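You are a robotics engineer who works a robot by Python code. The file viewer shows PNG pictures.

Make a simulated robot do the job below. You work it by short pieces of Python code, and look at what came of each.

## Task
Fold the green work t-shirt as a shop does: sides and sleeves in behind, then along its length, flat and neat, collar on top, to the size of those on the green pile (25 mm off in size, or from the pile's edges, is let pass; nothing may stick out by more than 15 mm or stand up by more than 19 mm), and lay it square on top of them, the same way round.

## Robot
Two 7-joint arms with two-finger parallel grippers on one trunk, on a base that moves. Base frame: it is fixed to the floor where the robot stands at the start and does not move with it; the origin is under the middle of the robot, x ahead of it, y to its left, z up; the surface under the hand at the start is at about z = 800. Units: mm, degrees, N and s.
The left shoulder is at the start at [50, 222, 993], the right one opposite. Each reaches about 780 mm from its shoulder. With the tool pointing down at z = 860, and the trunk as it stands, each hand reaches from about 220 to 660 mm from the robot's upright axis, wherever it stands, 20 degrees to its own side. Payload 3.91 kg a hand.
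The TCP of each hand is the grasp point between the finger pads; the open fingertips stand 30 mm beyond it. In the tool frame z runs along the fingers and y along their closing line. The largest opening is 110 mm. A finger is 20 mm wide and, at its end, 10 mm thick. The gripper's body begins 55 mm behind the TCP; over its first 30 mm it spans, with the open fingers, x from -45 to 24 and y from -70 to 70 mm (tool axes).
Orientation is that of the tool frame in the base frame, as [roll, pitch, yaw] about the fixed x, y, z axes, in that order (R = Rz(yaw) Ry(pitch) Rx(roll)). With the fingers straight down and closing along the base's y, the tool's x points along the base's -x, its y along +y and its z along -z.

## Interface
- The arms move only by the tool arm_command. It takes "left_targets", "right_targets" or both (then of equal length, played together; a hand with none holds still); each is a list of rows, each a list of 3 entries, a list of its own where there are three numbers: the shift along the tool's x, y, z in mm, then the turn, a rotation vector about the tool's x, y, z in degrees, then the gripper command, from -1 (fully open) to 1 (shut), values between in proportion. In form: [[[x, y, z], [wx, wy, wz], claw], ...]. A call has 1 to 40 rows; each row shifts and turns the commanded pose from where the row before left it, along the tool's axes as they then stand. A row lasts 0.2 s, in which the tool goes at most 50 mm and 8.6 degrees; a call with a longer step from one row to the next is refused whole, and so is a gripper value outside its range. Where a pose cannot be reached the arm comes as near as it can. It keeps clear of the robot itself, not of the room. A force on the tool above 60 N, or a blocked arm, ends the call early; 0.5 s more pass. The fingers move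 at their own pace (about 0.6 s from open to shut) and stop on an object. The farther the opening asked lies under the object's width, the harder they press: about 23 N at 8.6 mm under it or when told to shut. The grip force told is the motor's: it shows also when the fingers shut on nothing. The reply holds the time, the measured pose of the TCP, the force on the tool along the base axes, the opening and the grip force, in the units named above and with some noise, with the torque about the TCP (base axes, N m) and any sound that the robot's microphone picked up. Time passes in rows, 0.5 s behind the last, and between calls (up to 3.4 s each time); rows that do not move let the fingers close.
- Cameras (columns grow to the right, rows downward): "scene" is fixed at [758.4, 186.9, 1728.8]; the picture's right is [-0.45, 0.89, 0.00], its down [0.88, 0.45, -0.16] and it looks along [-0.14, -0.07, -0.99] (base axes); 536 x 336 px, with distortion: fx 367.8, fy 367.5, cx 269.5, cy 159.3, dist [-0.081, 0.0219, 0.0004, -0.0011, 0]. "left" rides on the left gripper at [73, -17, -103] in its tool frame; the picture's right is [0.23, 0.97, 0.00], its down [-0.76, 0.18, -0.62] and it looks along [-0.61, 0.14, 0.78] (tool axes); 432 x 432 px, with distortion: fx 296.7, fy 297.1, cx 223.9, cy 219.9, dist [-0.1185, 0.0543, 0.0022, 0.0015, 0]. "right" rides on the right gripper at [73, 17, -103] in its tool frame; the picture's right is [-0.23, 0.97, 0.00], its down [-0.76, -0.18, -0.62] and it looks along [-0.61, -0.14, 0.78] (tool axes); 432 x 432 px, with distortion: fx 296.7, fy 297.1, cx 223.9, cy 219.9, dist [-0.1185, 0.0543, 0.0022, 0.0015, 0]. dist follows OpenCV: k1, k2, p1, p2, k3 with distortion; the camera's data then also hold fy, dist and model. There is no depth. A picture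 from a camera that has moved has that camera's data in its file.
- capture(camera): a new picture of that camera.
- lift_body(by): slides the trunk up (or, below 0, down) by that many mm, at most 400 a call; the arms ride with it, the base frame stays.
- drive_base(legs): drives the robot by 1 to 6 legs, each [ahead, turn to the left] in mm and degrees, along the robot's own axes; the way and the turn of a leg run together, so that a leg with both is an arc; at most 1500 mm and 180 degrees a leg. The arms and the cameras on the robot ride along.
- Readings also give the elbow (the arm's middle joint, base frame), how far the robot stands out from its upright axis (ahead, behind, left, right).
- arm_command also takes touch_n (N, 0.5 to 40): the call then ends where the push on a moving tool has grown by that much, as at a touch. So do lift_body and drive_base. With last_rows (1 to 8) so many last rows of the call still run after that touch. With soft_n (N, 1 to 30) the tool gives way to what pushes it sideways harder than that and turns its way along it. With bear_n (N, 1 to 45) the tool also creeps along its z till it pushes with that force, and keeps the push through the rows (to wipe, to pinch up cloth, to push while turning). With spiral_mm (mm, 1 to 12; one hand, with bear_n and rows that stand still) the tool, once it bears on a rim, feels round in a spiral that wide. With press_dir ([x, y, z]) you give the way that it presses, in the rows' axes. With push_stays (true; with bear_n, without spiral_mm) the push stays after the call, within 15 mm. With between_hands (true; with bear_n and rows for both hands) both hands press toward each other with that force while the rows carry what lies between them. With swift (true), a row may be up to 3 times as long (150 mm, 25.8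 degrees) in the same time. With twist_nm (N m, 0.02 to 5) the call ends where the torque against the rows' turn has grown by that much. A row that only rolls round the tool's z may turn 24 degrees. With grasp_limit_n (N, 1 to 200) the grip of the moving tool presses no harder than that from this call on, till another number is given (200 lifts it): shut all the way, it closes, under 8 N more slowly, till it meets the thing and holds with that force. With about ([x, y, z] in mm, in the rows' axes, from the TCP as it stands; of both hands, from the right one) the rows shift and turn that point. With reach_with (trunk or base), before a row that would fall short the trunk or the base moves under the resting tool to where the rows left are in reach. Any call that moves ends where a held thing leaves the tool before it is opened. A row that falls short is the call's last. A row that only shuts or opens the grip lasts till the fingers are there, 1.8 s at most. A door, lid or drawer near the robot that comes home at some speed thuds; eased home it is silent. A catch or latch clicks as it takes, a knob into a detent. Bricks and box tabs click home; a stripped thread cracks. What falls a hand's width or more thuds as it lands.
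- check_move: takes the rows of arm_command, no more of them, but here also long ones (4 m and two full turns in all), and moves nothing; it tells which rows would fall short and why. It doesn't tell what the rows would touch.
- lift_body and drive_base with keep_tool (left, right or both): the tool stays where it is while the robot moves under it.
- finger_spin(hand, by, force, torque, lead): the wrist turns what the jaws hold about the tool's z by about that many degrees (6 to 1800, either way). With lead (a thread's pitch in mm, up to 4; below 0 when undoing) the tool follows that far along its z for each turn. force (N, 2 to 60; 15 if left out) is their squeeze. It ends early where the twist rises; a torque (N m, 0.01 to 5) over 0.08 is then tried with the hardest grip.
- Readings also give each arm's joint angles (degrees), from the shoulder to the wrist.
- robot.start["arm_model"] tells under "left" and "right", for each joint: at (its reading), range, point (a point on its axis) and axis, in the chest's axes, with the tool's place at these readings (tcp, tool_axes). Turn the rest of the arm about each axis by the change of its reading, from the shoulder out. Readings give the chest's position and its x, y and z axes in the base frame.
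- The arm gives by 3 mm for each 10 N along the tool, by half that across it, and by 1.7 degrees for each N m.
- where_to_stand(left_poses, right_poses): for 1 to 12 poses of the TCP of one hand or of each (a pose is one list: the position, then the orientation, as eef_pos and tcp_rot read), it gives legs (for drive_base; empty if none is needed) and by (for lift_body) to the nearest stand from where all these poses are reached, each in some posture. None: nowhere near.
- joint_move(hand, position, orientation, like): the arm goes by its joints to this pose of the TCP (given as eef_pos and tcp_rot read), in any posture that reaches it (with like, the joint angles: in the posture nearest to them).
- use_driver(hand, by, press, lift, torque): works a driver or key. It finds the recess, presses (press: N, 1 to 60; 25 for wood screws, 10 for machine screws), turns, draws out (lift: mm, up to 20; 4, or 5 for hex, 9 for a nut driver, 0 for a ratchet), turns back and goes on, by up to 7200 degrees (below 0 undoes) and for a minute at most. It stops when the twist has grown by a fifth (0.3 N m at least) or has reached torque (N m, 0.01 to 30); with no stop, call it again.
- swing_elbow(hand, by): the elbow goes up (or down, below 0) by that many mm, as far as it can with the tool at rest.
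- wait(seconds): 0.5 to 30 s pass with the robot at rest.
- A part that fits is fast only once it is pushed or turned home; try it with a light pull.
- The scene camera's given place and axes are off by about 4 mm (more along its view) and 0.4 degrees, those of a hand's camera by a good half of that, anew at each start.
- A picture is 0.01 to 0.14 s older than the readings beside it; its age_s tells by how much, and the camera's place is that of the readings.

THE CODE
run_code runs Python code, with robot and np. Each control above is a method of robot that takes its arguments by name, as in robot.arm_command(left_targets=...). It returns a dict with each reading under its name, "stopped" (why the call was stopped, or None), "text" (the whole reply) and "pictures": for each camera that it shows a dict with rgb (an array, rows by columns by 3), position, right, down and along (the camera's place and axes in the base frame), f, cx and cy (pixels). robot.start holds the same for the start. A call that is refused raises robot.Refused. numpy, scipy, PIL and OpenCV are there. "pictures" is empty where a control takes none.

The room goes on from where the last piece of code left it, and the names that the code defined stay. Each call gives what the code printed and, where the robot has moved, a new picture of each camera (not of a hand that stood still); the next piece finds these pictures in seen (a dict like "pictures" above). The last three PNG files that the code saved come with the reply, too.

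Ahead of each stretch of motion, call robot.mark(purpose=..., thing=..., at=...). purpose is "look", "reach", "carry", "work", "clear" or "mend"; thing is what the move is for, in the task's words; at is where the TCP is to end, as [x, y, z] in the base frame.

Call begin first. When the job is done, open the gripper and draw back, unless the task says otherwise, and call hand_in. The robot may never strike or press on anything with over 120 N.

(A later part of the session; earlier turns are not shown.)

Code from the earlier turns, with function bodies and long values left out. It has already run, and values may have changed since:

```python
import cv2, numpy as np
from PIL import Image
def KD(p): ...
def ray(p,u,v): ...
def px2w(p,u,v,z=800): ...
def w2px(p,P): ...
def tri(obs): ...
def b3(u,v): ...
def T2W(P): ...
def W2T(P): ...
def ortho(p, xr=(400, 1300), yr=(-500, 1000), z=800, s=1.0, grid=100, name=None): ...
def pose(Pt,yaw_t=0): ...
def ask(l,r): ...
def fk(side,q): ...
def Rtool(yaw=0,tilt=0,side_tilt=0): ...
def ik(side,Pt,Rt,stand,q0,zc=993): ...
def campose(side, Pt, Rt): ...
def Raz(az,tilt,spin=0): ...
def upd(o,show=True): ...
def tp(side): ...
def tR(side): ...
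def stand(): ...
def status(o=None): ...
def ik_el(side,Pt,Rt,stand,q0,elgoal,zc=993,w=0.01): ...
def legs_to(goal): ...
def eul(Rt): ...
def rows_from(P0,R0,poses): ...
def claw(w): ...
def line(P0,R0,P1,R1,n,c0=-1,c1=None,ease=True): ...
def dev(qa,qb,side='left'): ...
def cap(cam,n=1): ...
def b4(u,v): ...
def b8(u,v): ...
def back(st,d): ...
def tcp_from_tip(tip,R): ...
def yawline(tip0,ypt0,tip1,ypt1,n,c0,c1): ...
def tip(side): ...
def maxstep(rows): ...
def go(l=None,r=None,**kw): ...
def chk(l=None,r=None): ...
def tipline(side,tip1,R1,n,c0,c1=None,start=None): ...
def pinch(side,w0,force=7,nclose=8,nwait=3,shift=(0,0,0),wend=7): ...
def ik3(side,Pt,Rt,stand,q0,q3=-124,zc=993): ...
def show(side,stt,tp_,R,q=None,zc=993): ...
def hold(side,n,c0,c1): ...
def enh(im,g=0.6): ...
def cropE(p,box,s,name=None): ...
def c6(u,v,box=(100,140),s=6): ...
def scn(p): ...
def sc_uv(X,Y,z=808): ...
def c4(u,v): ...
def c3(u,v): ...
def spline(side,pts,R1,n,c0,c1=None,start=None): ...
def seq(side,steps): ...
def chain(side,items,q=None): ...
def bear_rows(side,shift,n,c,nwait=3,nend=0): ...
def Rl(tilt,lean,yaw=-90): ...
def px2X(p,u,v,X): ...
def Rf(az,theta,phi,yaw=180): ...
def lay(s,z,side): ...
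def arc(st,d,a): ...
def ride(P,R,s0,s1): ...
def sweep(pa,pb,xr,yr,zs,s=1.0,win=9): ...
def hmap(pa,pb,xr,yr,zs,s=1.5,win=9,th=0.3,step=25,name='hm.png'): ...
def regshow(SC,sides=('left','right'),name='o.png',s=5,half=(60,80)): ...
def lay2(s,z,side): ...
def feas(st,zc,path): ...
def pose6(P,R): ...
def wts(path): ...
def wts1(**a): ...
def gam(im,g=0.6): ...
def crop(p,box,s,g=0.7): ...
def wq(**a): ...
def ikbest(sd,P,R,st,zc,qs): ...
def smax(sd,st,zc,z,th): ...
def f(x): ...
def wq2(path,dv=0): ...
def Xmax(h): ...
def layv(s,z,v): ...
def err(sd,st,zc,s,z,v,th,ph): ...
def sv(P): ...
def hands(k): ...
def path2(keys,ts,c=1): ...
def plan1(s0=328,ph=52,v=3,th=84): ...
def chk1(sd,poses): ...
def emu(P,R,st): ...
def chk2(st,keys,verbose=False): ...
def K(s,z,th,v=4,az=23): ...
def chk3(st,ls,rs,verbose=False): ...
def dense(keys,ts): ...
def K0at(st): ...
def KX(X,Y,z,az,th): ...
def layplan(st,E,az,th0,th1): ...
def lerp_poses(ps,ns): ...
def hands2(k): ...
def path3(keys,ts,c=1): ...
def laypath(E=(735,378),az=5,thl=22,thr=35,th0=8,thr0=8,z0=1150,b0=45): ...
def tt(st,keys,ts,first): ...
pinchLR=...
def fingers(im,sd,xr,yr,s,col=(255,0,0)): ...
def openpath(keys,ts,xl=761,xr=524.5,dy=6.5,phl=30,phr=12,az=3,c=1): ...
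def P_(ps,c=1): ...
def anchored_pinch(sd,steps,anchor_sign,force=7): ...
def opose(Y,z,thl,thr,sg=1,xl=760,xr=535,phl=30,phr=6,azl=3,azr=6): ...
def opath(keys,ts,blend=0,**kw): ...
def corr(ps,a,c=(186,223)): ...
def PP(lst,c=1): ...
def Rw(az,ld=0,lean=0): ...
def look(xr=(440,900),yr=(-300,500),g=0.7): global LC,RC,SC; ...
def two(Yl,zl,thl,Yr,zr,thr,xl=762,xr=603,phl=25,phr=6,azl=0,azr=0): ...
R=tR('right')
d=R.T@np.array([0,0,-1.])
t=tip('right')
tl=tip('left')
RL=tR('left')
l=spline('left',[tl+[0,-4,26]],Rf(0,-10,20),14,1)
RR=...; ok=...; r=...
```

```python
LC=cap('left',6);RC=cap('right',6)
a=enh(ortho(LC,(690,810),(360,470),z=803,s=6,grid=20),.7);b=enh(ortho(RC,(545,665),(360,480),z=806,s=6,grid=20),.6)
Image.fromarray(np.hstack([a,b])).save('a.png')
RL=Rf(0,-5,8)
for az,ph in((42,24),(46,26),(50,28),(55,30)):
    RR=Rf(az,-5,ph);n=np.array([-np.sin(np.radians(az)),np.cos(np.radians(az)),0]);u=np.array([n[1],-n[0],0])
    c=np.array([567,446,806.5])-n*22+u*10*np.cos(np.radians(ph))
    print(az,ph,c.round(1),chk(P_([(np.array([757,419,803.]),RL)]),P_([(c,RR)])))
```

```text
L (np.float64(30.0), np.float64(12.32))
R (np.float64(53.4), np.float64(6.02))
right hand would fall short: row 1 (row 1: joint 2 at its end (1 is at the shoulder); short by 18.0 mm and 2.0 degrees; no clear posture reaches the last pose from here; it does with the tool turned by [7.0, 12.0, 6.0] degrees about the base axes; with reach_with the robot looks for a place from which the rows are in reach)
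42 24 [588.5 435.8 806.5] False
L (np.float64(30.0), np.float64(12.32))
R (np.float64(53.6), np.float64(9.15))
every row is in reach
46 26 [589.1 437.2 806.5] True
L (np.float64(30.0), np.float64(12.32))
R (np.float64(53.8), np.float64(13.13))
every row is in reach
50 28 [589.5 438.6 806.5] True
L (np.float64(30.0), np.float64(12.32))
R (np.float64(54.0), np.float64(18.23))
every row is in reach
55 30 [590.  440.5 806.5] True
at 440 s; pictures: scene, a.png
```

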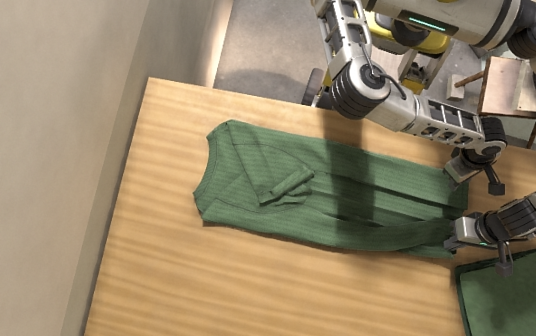

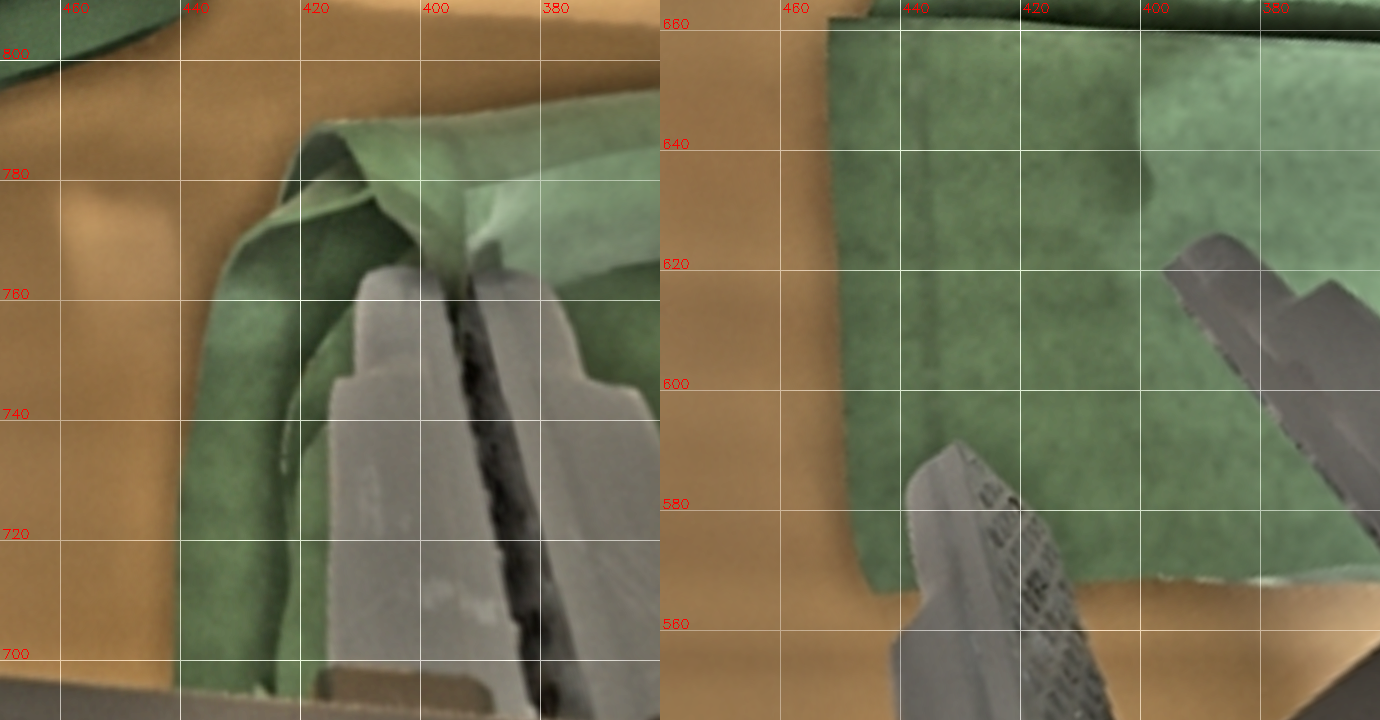

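```python
RL=Rf(0,-5,8);RR=Rf(48,-5,27)
l=seq('left',[((758,405,812),Rf(0,-6,14),3,0),((757,417,812),RL,5,52),((757,417,806),RL,3,52)])
r=seq('right',[((592,432,828),RR,7,50),((589.3,438,809),RR,4,50)])
if chk(l,r):
    robot.mark(purpose='reach',thing='hem of the green work t-shirt',at=T2W(r[-1][0]).tolist())
    go(l,r)
    pinchLR(52,50,(0,0,0),(0,0,0),force=8,nclose=9,nwait=4)
    LC=cap('left',3);RC=cap('right',3)
    Image.fromarray(np.hstack([gam(LC['rgb'],.6),gam(RC['rgb'],.6)])).resize((1728,864),Image.LANCZOS).save('b.png')
```

```text
L (np.float64(5.8), np.float64(2.18))
R (np.float64(5.0), np.float64(1.58))
every row is in reach
stopped: None t 442.3
  left [753.3 419.4 836.1] F [3.  2.7 1.1] w 51.5 gf 0.0 elb [ 522.  638. 1042.] q [  79.   57.  -85.   97.   80.  -78. -131.]
  right [578.7 428.3 835.6] F [-0.8  3.   2.2] w 50.7 gf 0.1 elb [ 525.   86. 1016.] q [  78.  -23.  -95.   81. -125.   74.   51.]
  stand [229.5 219.   -8.1] chest [161.7, 271.3, 1073.7]
stopped: None t 450.4
  left [752.1 418.4 834.2] F [2.7 0.2 7.6] w 7.8 gf 6.5 elb [ 520.  639. 1040.] q [  78.   57.  -84.   97.   81.  -77. -131.]
  right [579.7 428.9 834.5] F [0.6 0.1 8.1] w 6.6 gf 4.4 elb [ 524.   87. 1016.] q [  78.  -24.  -95.   80. -125.   74.   51.]
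  stand [229.5 219.   -8.1] chest [161.1, 270.5, 1073.7]
[756.4 415.5 804.7] [590.7 437.5 807.9]
at 450 s; pictures: scene, right, left, b.png
```

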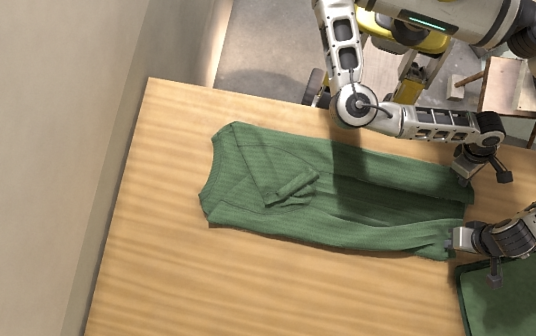

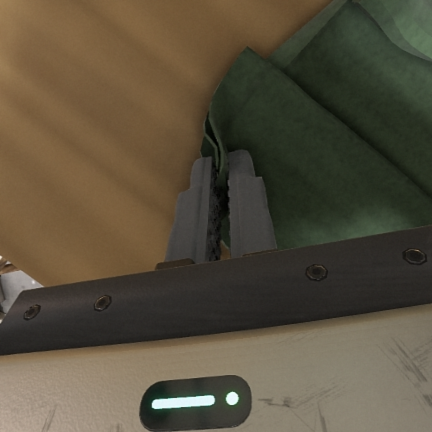

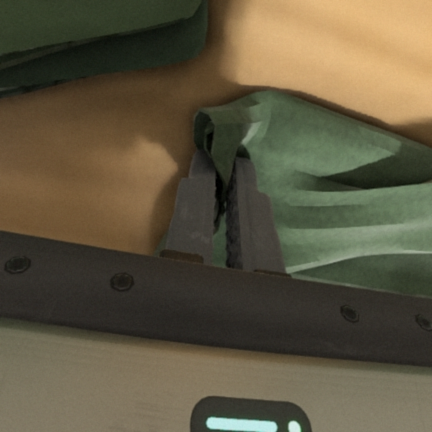

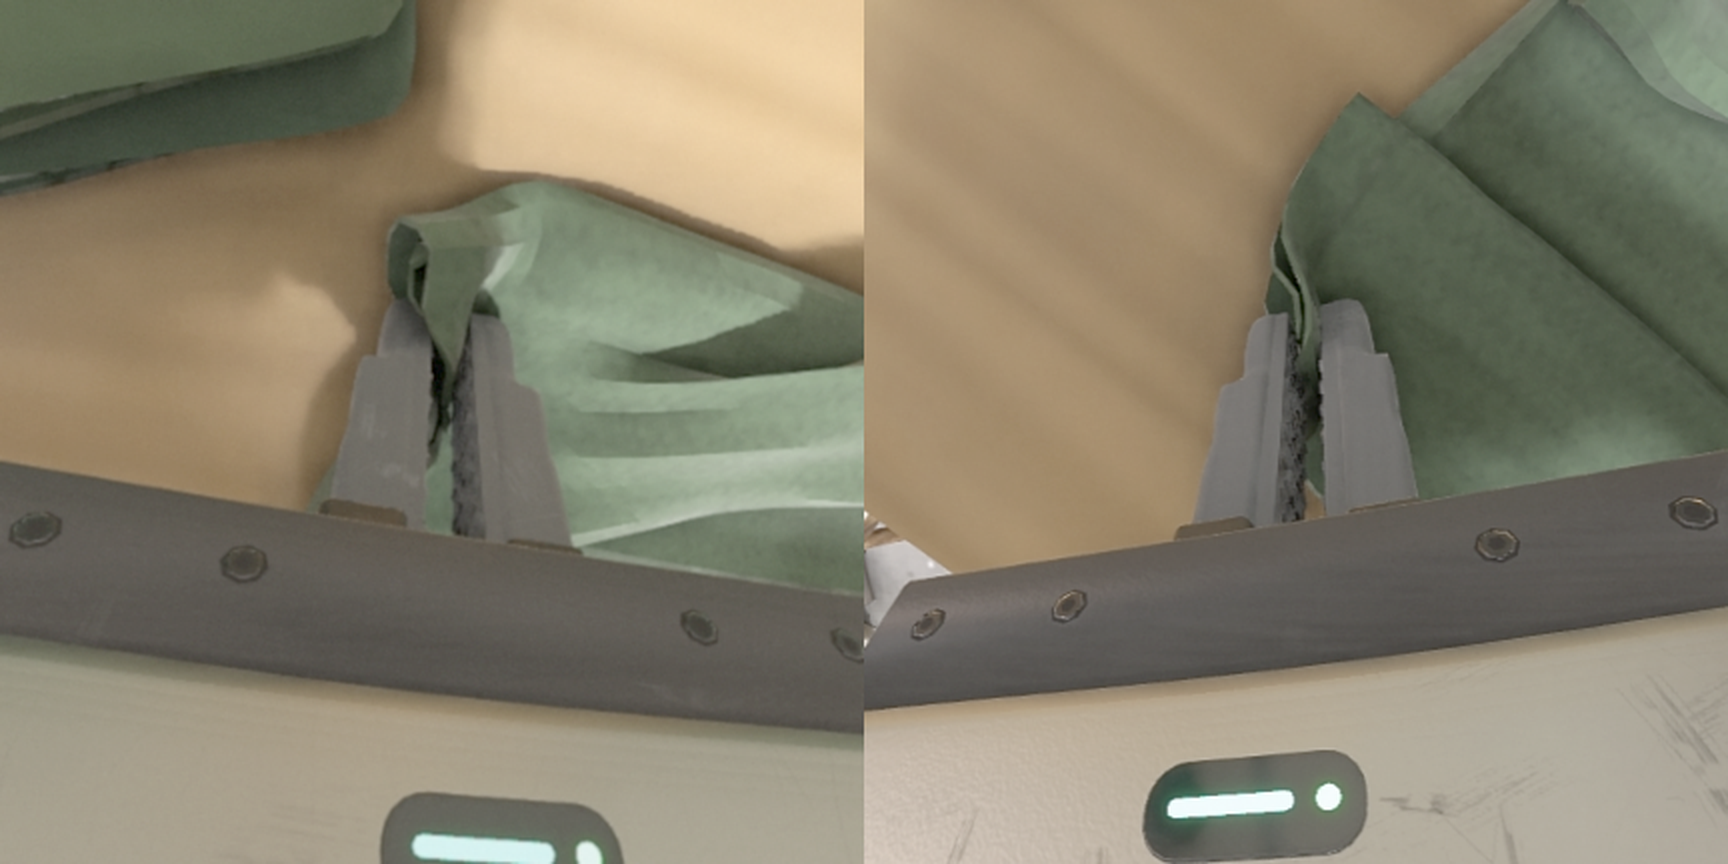

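```python
tl=tip('left');tr=tip('right');RL0=tR('left');RR0=tR('right')
l=P_([(tl,RL0)]*3)+spline('left',[(758,398,830),(764,340,888)],Rf(0,-10,14),9,1)
r=P_([(tr,RR0)]*3)+spline('right',[(589,418,832),(584,358,890)],Rf(38,0,22),9,1)
if chk(l,r):
    robot.mark(purpose='work',thing='hem of the green work t-shirt',at=T2W(l[-1][0]).tolist())
    go(l,r);look()
```

```text
L (np.float64(14.7), np.float64(0.97))
R (np.float64(15.2), np.float64(1.69))
every row is in reach
stopped: None t 453.4
  left [757.1 345.8 911.5] F [ 1.7 -0.6  0.3] w 4.3 gf 23.3 elb [ 547.  612. 1058.] q [  85.   50.  -79.  101.   81.  -82. -119.]
  right [575.6 351.4 914.3] F [0.9 1.9 0. ] w 4.3 gf 22.9 elb [ 542.   25. 1038.] q [  82.  -12.  -81.   96. -115.   90.   58.]
  stand [229.5 219.   -8.1] chest [161.7, 271.4, 1073.7]
at 454 s; pictures: scene, right, left, b.png, a.png
```

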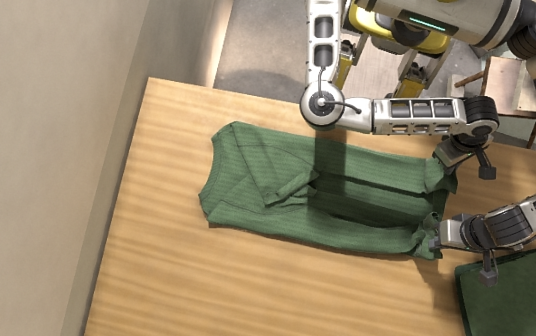

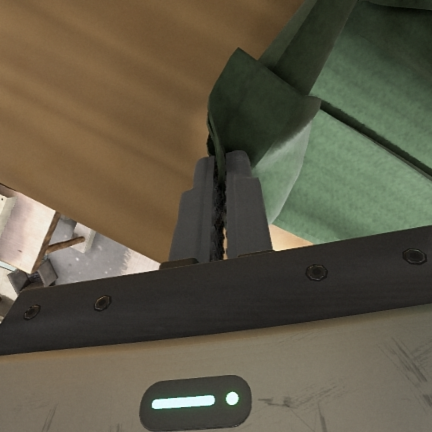

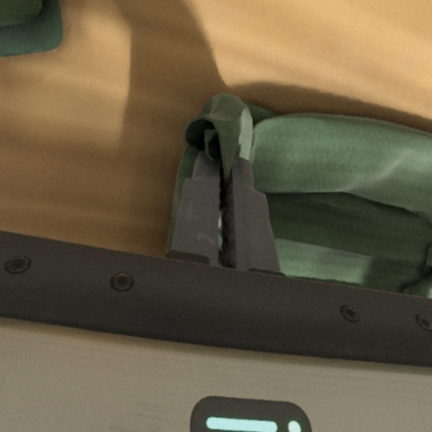

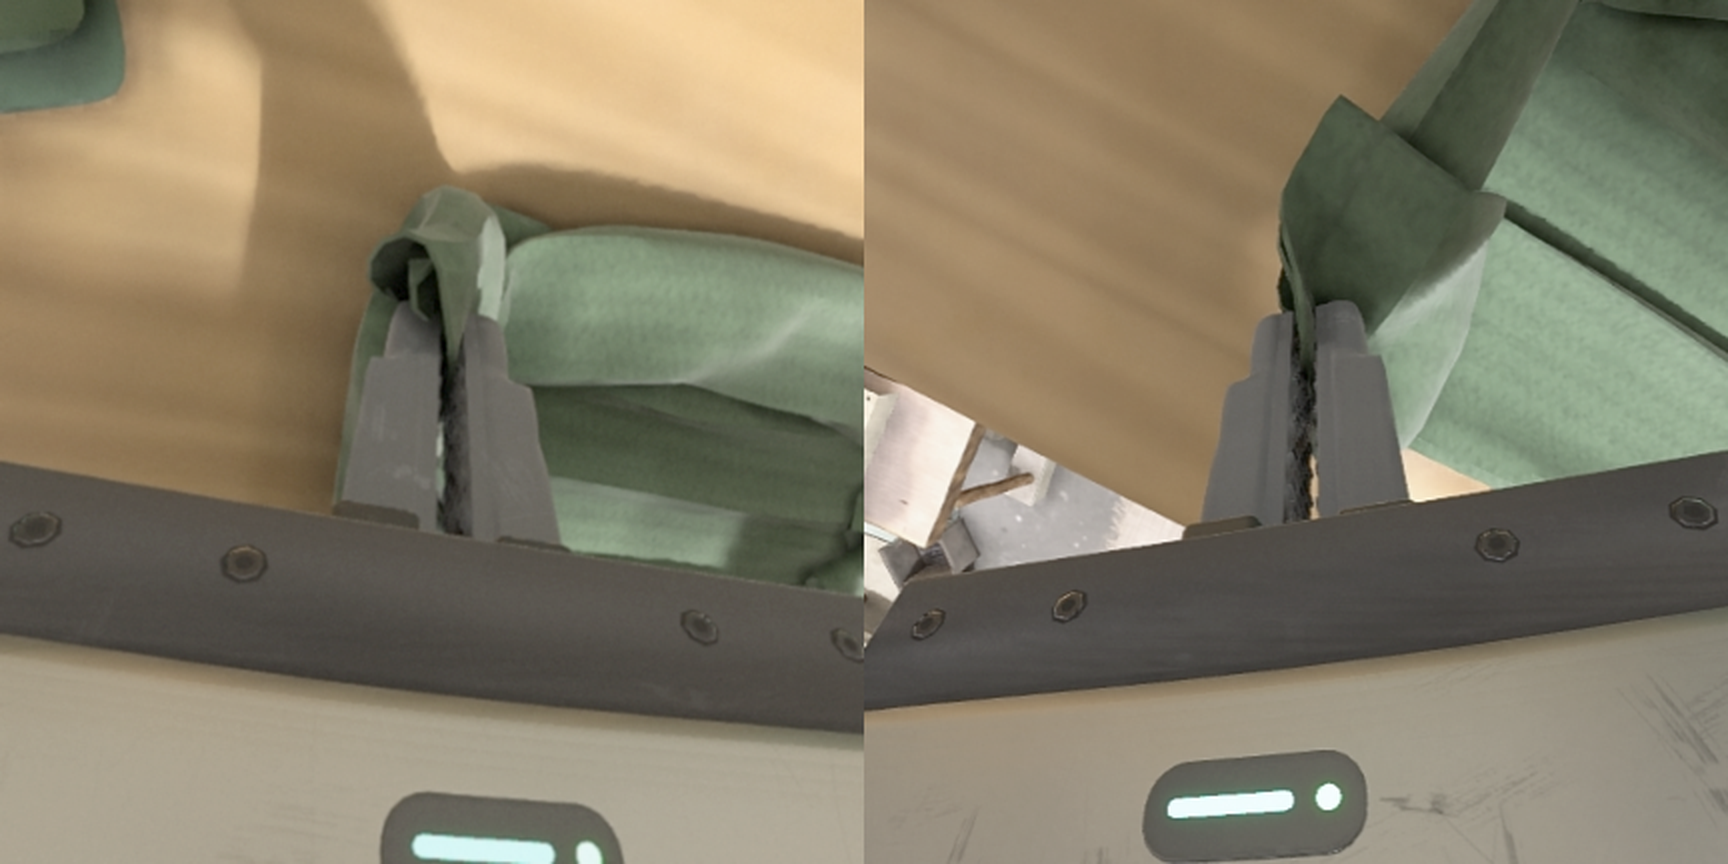

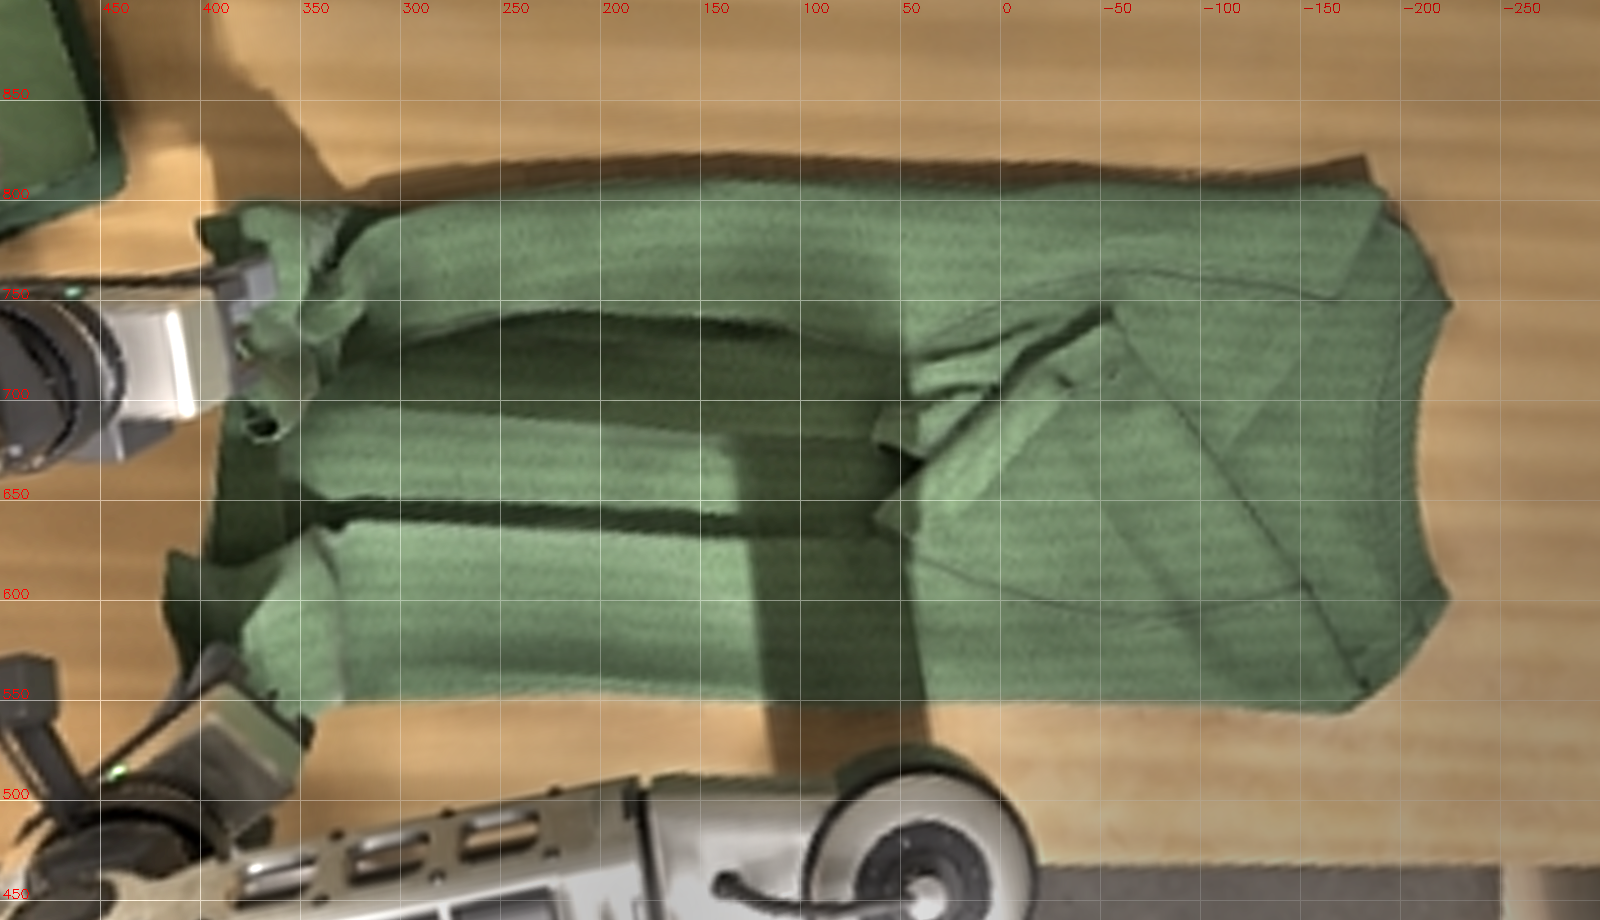

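```python
status()
look((440,1120),(-320,920))
```

```text
  left [757.1 345.8 911.5] F [ 1.7 -0.6  0.3] w 4.3 gf 23.3 elb [ 547.  612. 1058.] q [  85.   50.  -79.  101.   81.  -82. -119.]
  right [575.6 351.4 914.3] F [0.9 1.9 0. ] w 4.3 gf 22.9 elb [ 542.   25. 1038.] q [  82.  -12.  -81.   96. -115.   90.   58.]
  stand [229.5 219.   -8.1] chest [161.7, 271.4, 1073.7]
at 455 s; pictures: b.png, a.png
```

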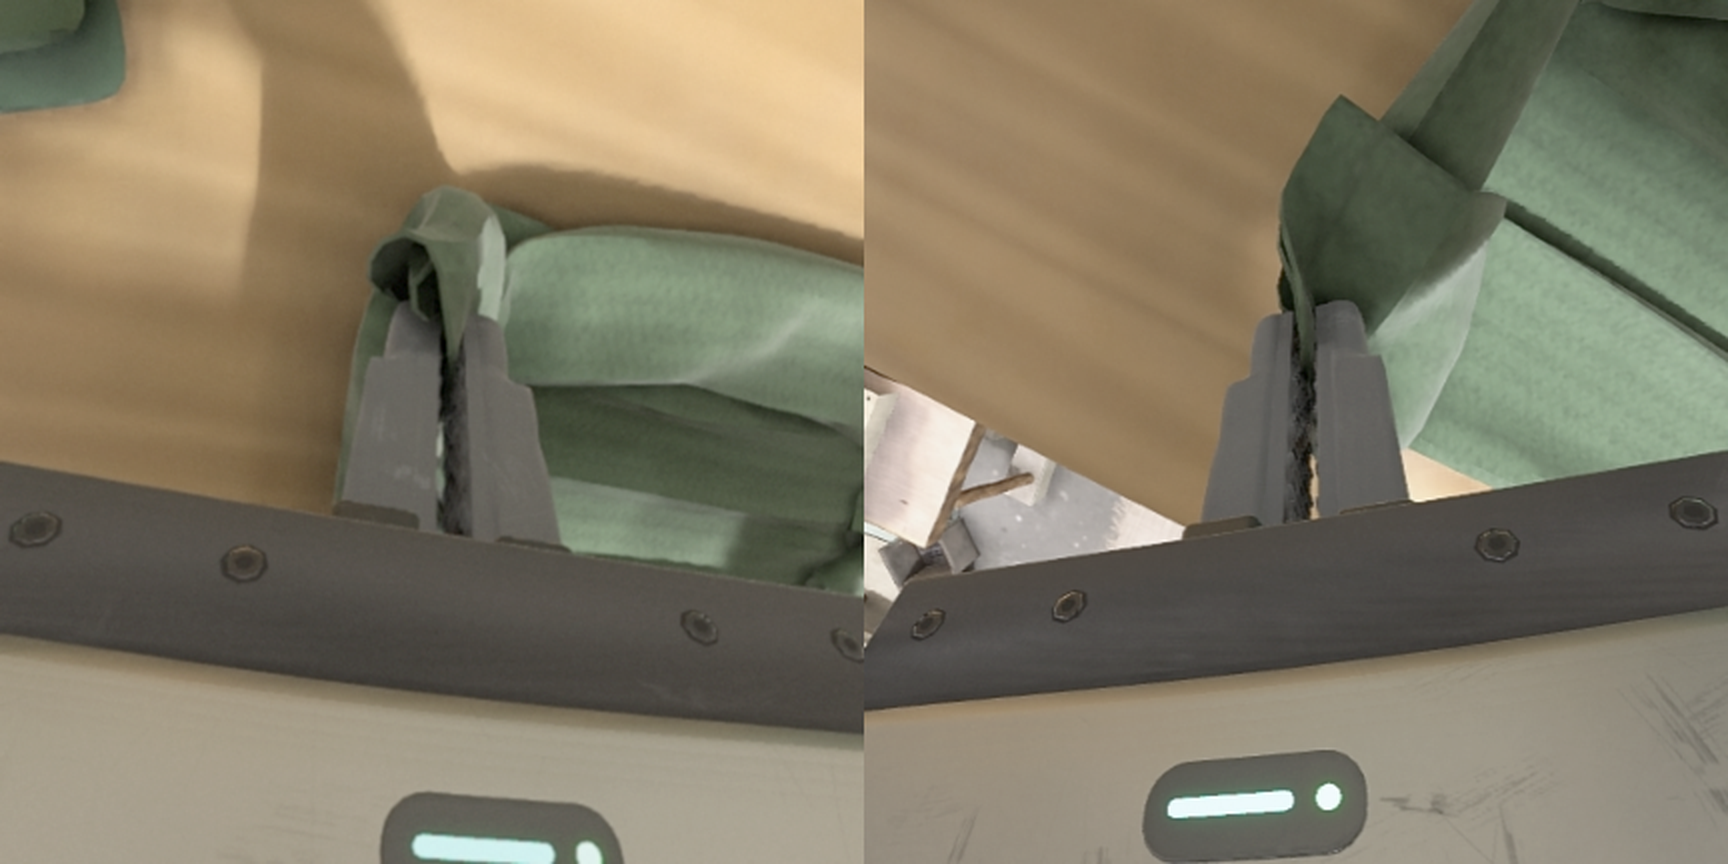

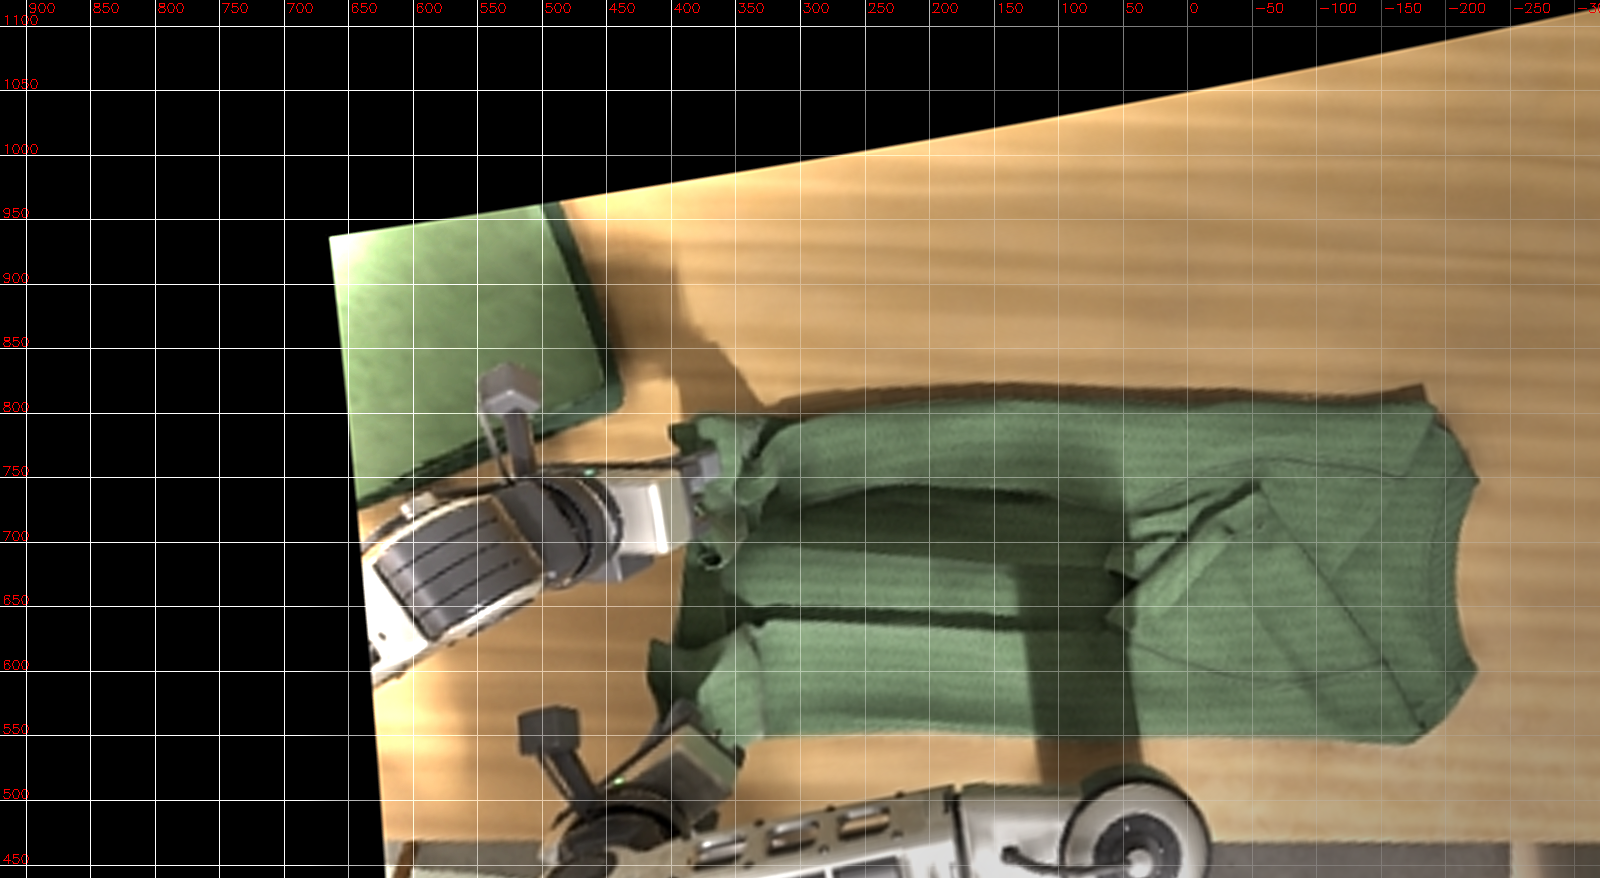

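```python
print(tip('left'),tip('right'))
FY=125;gl=405;gr=428
def hem_pose(s,thl,phl,thr,phr,azr,xl=775,xr=571,azl=0,zend=12):
    # s in 0..2: 0 flat start, 1 apex, 2 landed
    Ll=gl-FY;Lr=gr-FY
    yl=FY+Ll*(1-s);yr=FY+Lr*(1-s)
    h=1-abs(1-s)
    return two(yl,800+zend+(Ll-zend)*h,thl,yr,800+zend+(Lr-zend)*h,thr,xl=xl,xr=xr,phl=phl,phr=phr,azl=azl,azr=azr)
st=stand()
for h in(-8.1,-25,-40):
  for s,args in[(0.6,(-12,22,8,18,25)),(0.8,(-15,27,12,16,15)),(0.9,(-15,30,14,14,8)),(1.0,(-18,30,15,12,0)),(1.2,(-20,30,15,10,-8)),(1.5,(-25,30,10,10,-20)),(1.8,(-28,30,5,10,-30)),(2,(-28,30,0,10,-35))]:
    a,b=hem_pose(s,*args)
    print(h,s,a[0].round(),b[0].round(),chk3((st[0],st[1],h),[a],[b]))
```

```text
[764.36296032 341.01234694 882.7788347 ] [584.31210986 358.21340997 886.42602285]
-8.1 0.6 [775. 237. 973.] [571. 246. 987.] {'l': None, 'r': None}
-8.1 0.8 [ 775.  181. 1026.] [ 571.  186. 1045.] {'l': None, 'r': None}
-8.1 0.9 [ 775.  153. 1053.] [ 571.  155. 1074.] {'l': None, 'r': None}
-8.1 1.0 [ 775.  125. 1080.] [ 571.  125. 1103.] {'l': None, 'r': None}
-8.1 1.2 [ 775.   69. 1026.] [ 571.   64. 1045.] {'l': None, 'r': None}
-8.1 1.5 [775. -15. 946.] [571. -26. 958.] {'l': None, 'r': None}
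-8.1 1.8 [775. -99. 866.] [ 571. -117.  870.] {'l': None, 'r': None}
-8.1 2 [ 775. -155.  812.] [ 571. -178.  812.] {'l': ('1', 'joint 2 at its end (1 is at the sh', '67.0'), 'r': None}
-25 0.6 [775. 237. 973.] [571. 246. 987.] {'l': None, 'r': None}
-25 0.8 [ 775.  181. 1026.] [ 571.  186. 1045.] {'l': None, 'r': None}
-25 0.9 [ 775.  153. 1053.] [ 571.  155. 1074.] {'l': None, 'r': None}
-25 1.0 [ 775.  125. 1080.] [ 571.  125. 1103.] {'l': None, 'r': None}
-25 1.2 [ 775.   69. 1026.] [ 571.   64. 1045.] {'l': None, 'r': None}
-25 1.5 [775. -15. 946.] [571. -26. 958.] {'l': None, 'r': None}
-25 1.8 [775. -99. 866.] [ 571. -117.  870.] {'l': None, 'r': None}
-25 2 [ 775. -155.  812.] [ 571. -178.  812.] {'l': None, 'r': None}
-40 0.6 [775. 237. 973.] [571. 246. 987.] {'l': None, 'r': None}
-40 0.8 [ 775.  181. 1026.] [ 571.  186. 1045.] {'l': None, 'r': None}
-40 0.9 [ 775.  153. 1053.] [ 571.  155. 1074.] {'l': None, 'r': None}
-40 1.0 [ 775.  125. 1080.] [ 571.  125. 1103.] {'l': None, 'r': None}
-40 1.2 [ 775.   69. 1026.] [ 571.   64. 1045.] {'l': None, 'r': None}
-40 1.5 [775. -15. 946.] [571. -26. 958.] {'l': None, 'r': None}
-40 1.8 [775. -99. 866.] [ 571. -117.  870.] {'l': None, 'r': None}
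-40 2 [ 775. -155.  812.] [ 571. -178.  812.] {'l': None, 'r': None}
at 455 s; pictures: scene
```

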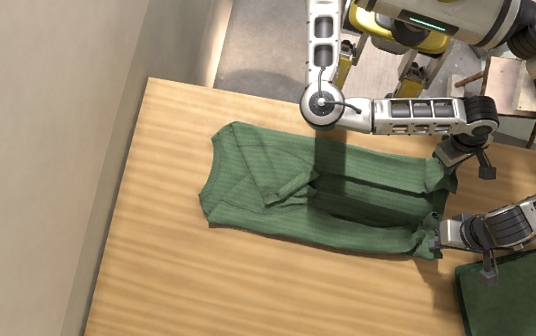

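```python
zA=1072
la=(np.array([779,128,zA],float),Rf(0,-18,22));ra=(np.array([580,128,zA+20],float),Rf(2,12,26))
for h in(-8.1,-25,-42): print(h,chk3((st[0],st[1],h),[la],[ra]))
n=10
L=spline('left',[la[0]],la[1],n,1);R_=spline('right',[ra[0]],ra[1],n,1)
chk(L,R_)
# flip pinch feasibility by heading
for h in(-30,-35,-40,-45):
  for ph in(15,25,35):
    a=(np.array([770,-172,802.]),Rf(0,-3,ph));b=(np.array([588,-165,802.]),Rf(0,0,8))
    print(h,ph,chk3((st[0],st[1],h),[a],[b]))
```

```text
-8.1 {'l': None, 'r': None}
-25 {'l': None, 'r': None}
-42 {'l': None, 'r': None}
L (np.float64(33.5), np.float64(1.39))
R (np.float64(36.6), np.float64(4.61))
every row is in reach
-30 15 {'l': ('1', 'the arm is stretched', '57.0'), 'r': None}
-30 25 {'l': ('1', 'the arm would meet the other arm', '73.0'), 'r': None}
-30 35 {'l': ('1', 'the arm would meet the other arm', '167.0'), 'r': None}
-35 15 {'l': ('1', 'the arm is stretched', '34.0'), 'r': None}
-35 25 {'l': ('1', 'the arm would meet the other arm', '65.0'), 'r': None}
-35 35 {'l': ('1', 'the arm would meet the other arm', '149.0'), 'r': None}
-40 15 {'l': ('1', 'the arm is stretched', '13.0'), 'r': None}
-40 25 {'l': ('1', 'the arm would meet the other arm', '64.0'), 'r': None}
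-40 35 {'l': ('1', 'the arm would meet the other arm', '128.0'), 'r': ('1', 'the arm would meet the other arm', '174.0')}
-45 15 {'l': None, 'r': None}
-45 25 {'l': ('1', 'the arm would meet the other arm', '62.0'), 'r': None}
-45 35 {'l': ('1', 'the arm would meet the other arm', '115.0'), 'r': ('1', 'the arm would meet the other arm', '159.0')}
at 455 s; pictures: scene
```

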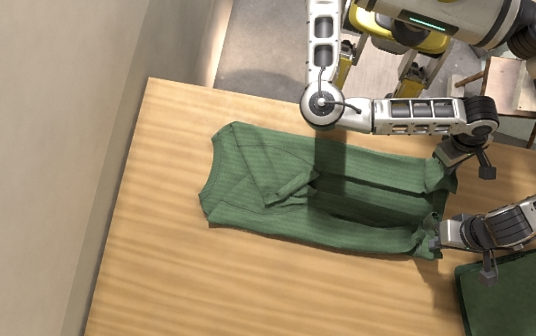

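```python
for h in(-25,-30,-35,-40,-45,-50):
  for phl,phr in((15,15),(20,20),(25,25),(30,30),(20,12)):
    a=(np.array([770,-172,802.]),Rf(0,-3,phl));b=(np.array([588,-165,802.]),Rf(0,0,phr))
    print(h,phl,phr,chk3((st[0],st[1],h),[a],[b]))
```

```text
-25 15 15 {'l': ('1', 'joint 2 at its end (1 is at the sh', '80.0'), 'r': None}
-25 20 20 {'l': ('1', 'joint 2 at its end (1 is at the sh', '71.0'), 'r': None}
-25 25 25 {'l': ('1', 'joint 2 at its end (1 is at the sh', '63.0'), 'r': None}
-25 30 30 {'l': ('1', 'joint 2 at its end (1 is at the sh', '57.0'), 'r': None}
-25 20 12 {'l': ('1', 'joint 2 at its end (1 is at the sh', '71.0'), 'r': None}
-30 15 15 {'l': ('1', 'the arm is stretched', '57.0'), 'r': None}
-30 20 20 {'l': ('1', 'joint 2 at its end (1 is at the sh', '47.0'), 'r': None}
-30 25 25 {'l': ('1', 'joint 2 at its end (1 is at the sh', '39.0'), 'r': None}
-30 30 30 {'l': ('1', 'joint 2 at its end (1 is at the sh', '32.0'), 'r': None}
-30 20 12 {'l': ('1', 'joint 2 at its end (1 is at the sh', '47.0'), 'r': None}
-35 15 15 {'l': ('1', 'the arm is stretched', '34.0'), 'r': None}
-35 20 20 {'l': ('1', 'the arm is stretched', '26.0'), 'r': None}
-35 25 25 {'l': ('1', 'the arm is stretched', '18.0'), 'r': None}
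-35 30 30 {'l': ('1', 'joint 2 at its end (1 is at the sh', '11.0'), 'r': None}
-35 20 12 {'l': ('1', 'the arm is stretched', '26.0'), 'r': None}
-40 15 15 {'l': ('1', 'the arm is stretched', '13.0'), 'r': None}
-40 20 20 {'l': ('1', 'the arm is stretched', '5.0'), 'r': None}
-40 25 25 {'l': None, 'r': None}
-40 30 30 {'l': None, 'r': None}
-40 20 12 {'l': ('1', 'the arm is stretched', '5.0'), 'r': None}
-45 15 15 {'l': None, 'r': None}
-45 20 20 {'l': None, 'r': None}
-45 25 25 {'l': None, 'r': None}
-45 30 30 {'l': None, 'r': None}
-45 20 12 {'l': None, 'r': None}
-50 15 15 {'l': None, 'r': None}
-50 20 20 {'l': None, 'r': None}
-50 25 25 {'l': None, 'r': None}
-50 30 30 {'l': None, 'r': None}
-50 20 12 {'l': None, 'r': None}
at 455 s; pictures: scene
```

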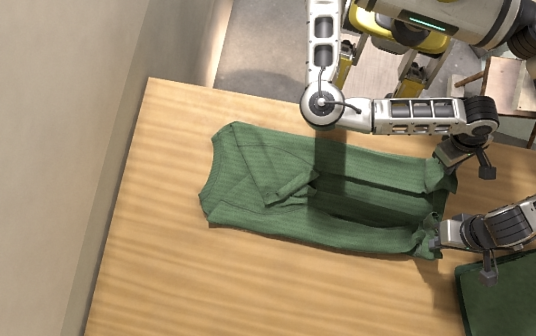

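```python
print([ (h,round(Xmax(h))) for h in(-55,-47,-40,-30,-20,-10,0)])
robot.mark(purpose='work',thing='hem of the green t-shirt',at=T2W(tcp_from_tip(*la)).tolist())
o=go(L,R_);status(o);look((440,920),(-300,500))
```

```text
[(-55, 266), (-47, 270), (-40, 277), (-30, 290), (-20, 309), (-10, 333), (0, 360)]
stopped: None t 457.5
  left [ 767.6  135.9 1098.9] F [-1.6  0.  -0.6] w 4.3 gf 22.6 elb [ 600.  437. 1153.] q [ 105.   13.  -74.   74.   83.  -89. -107.]
  right [ 568.4  121.1 1118. ] F [ 1.8  0.8 -0.6] w 4.3 gf 22.9 elb [ 479. -179. 1163.] q [108.  30. -61. 119. -82. 100.  85.]
  stand [229.5 219.   -8.1] chest [161.7, 271.3, 1073.0]
stopped: None t 457.5
  left [ 767.6  135.9 1098.9] F [-1.6  0.  -0.6] w 4.3 gf 22.6 elb [ 600.  437. 1153.] q [ 105.   13.  -74.   74.   83.  -89. -107.]
  right [ 568.4  121.1 1118. ] F [ 1.8  0.8 -0.6] w 4.3 gf 22.9 elb [ 479. -179. 1163.] q [108.  30. -61. 119. -82. 100.  85.]
  stand [229.5 219.   -8.1] chest [161.7, 271.3, 1073.0]
at 458 s; pictures: scene, right, left, b.png, a.png
```

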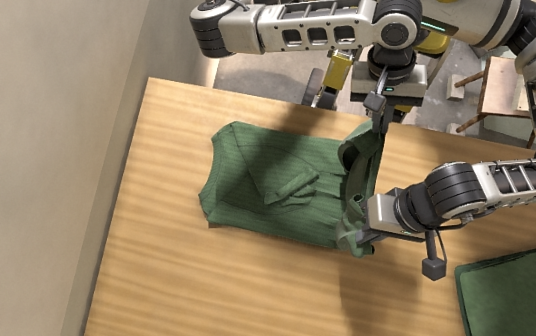

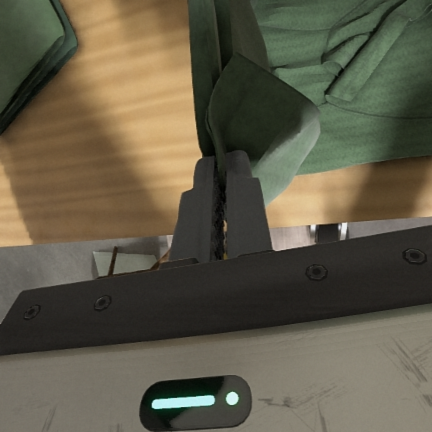

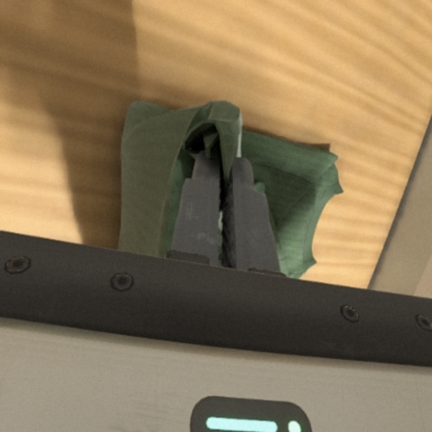

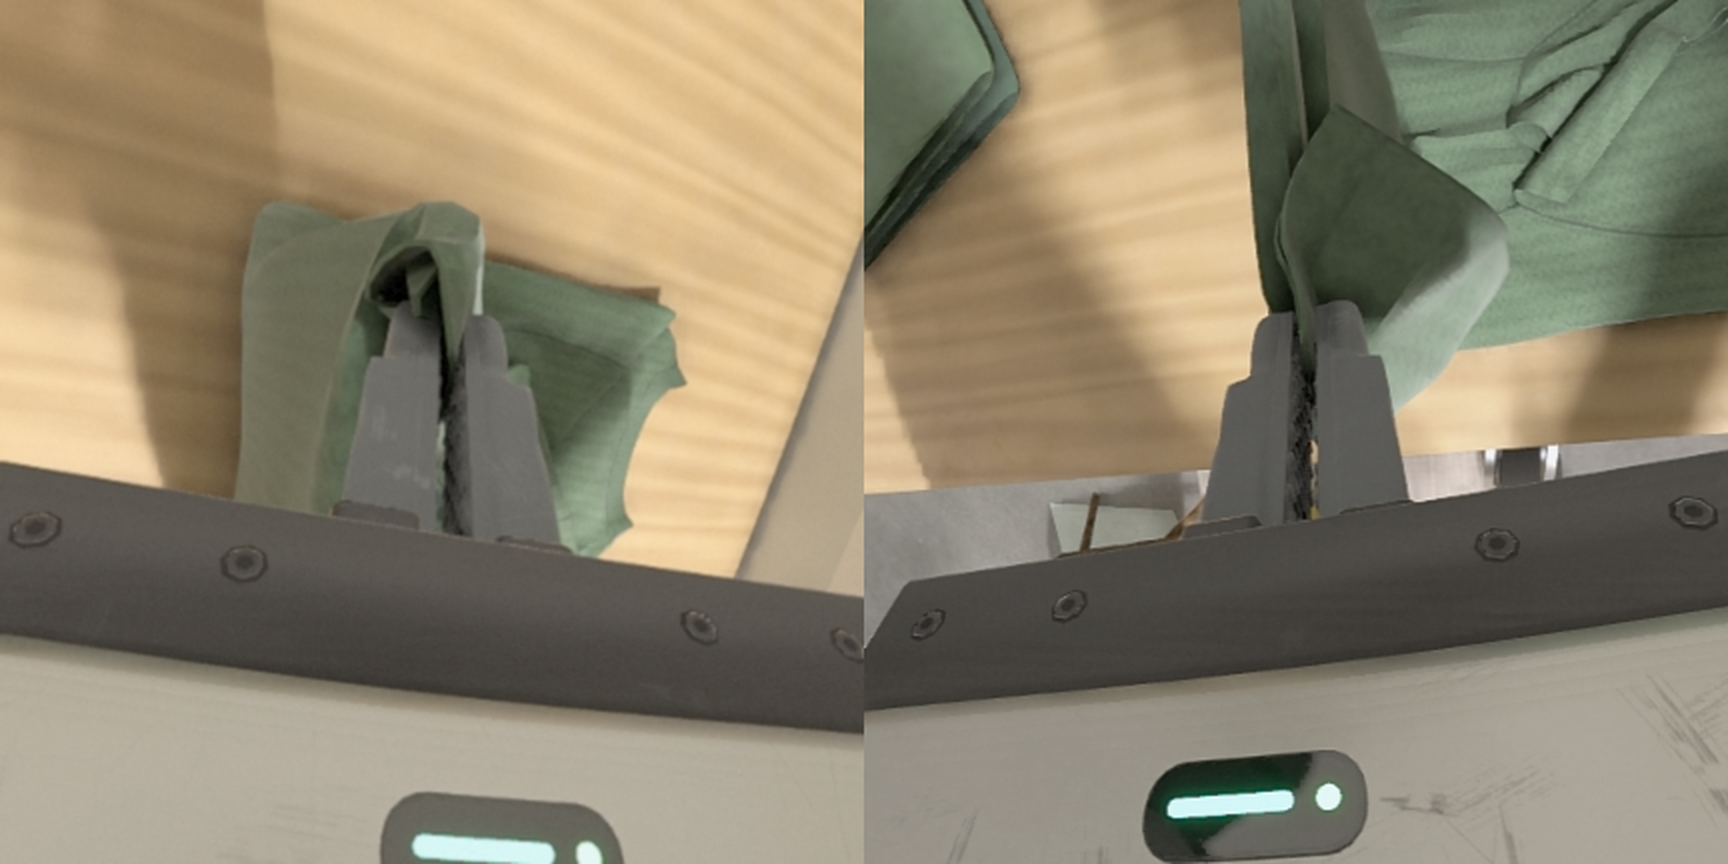

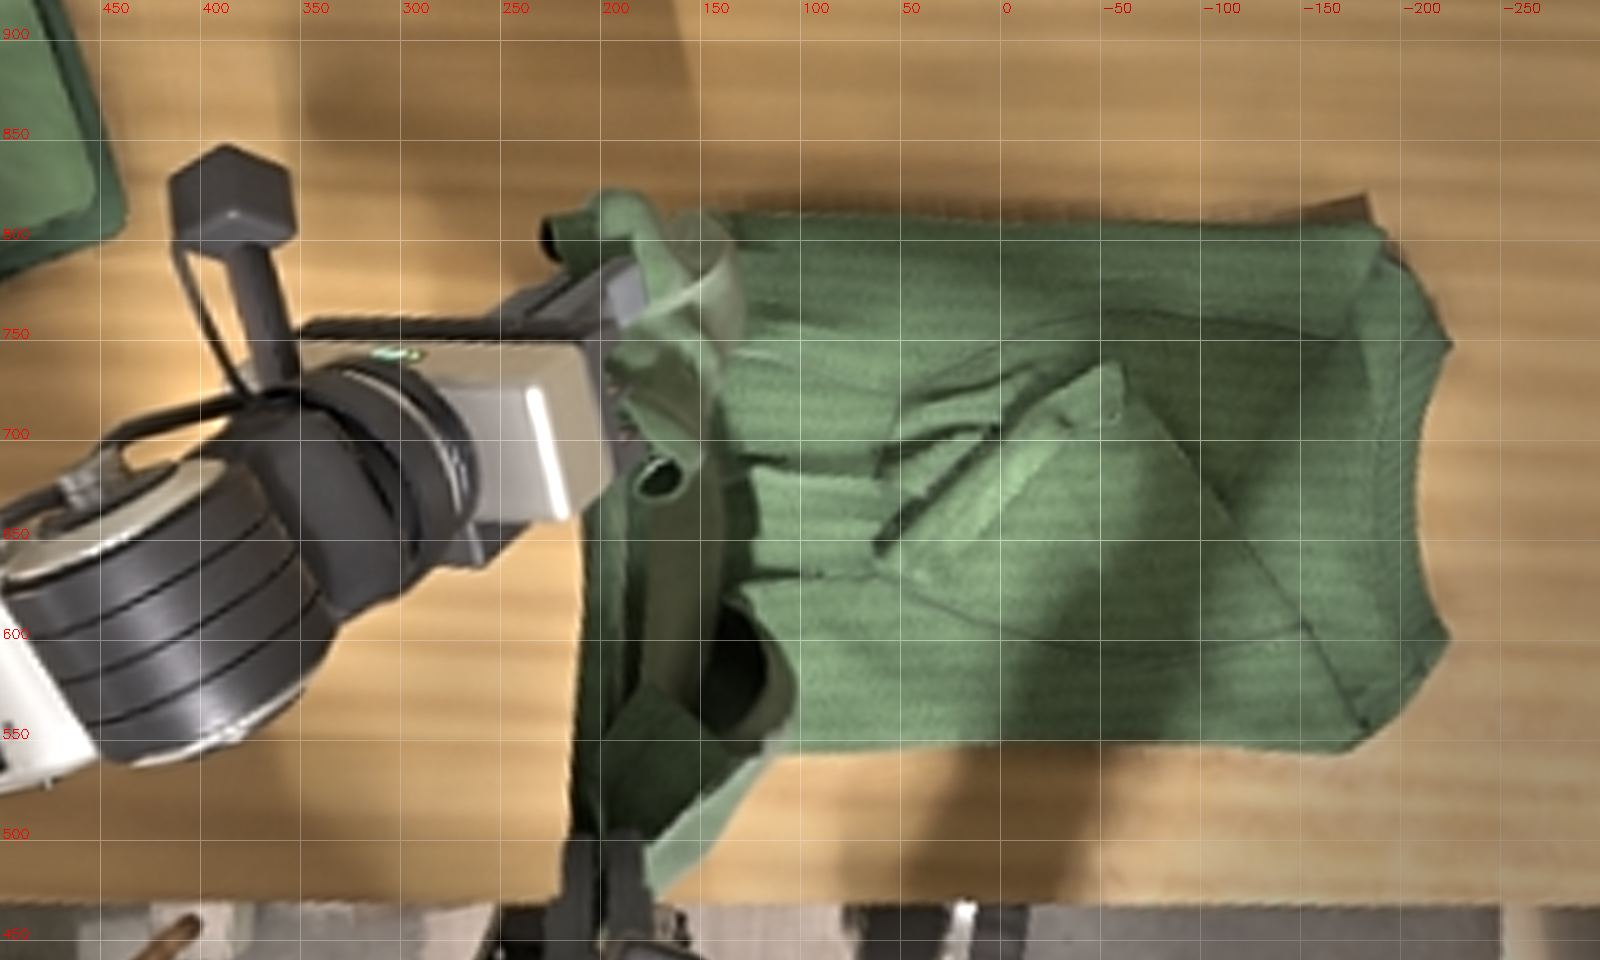

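```python
st=stand()
for d in(0,25):
  s1=arc(st,d,-38);print(np.round(s1,1))
  for fr in(0.5,1):
    print(' apex',fr,chk3(arc(st,d*fr,-38*fr),[(tip('left'),tR('left'))],[(tip('right'),tR('right'))]))
  for s,args in[(1.3,(-15,22,12,22,-10)),(1.6,(-10,20,12,18,-22)),(2,(-5,20,10,14,-32)),(2,(5,20,15,14,-32)),(2,(15,20,20,14,-32))]:
    a,b=hem_pose(s,*args,xl=779,xr=580)
    print(' ',s,args,chk3(s1,[a],[b]))
  for phl,phr in((12,12),(20,20)):
    a=(np.array([770,-178,802.]),Rf(0,-3,phl));b=(np.array([588,-170,802.]),Rf(0,0,phr))
    print('  flip',phl,chk3(s1,[a],[b]))
```

```text
[229.5 219.  -46.1]
 apex 0.5 {'l': None, 'r': None}
 apex 1 {'l': None, 'r': None}
  1.3 (-15, 22, 12, 22, -10) {'l': None, 'r': None}
  1.6 (-10, 20, 12, 18, -22) {'l': None, 'r': None}
  2 (-5, 20, 10, 14, -32) {'l': None, 'r': None}
  2 (5, 20, 15, 14, -32) {'l': None, 'r': None}
  2 (15, 20, 20, 14, -32) {'l': ('1', 'the arm is stretched', '39.0'), 'r': None}
  flip 12 {'l': None, 'r': None}
  flip 20 {'l': None, 'r': None}
[251.4 207.8 -46.1]
 apex 0.5 {'l': None, 'r': None}
 apex 1 {'l': None, 'r': None}
  1.3 (-15, 22, 12, 22, -10) {'l': None, 'r': None}
  1.6 (-10, 20, 12, 18, -22) {'l': None, 'r': None}
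  2 (-5, 20, 10, 14, -32) {'l': None, 'r': None}
  2 (5, 20, 15, 14, -32) {'l': None, 'r': None}
  2 (15, 20, 20, 14, -32) {'l': ('1', 'the arm is stretched', '10.0'), 'r': None}
  flip 12 {'l': None, 'r': None}
  flip 20 {'l': None, 'r': None}
at 460 s; pictures: scene
```

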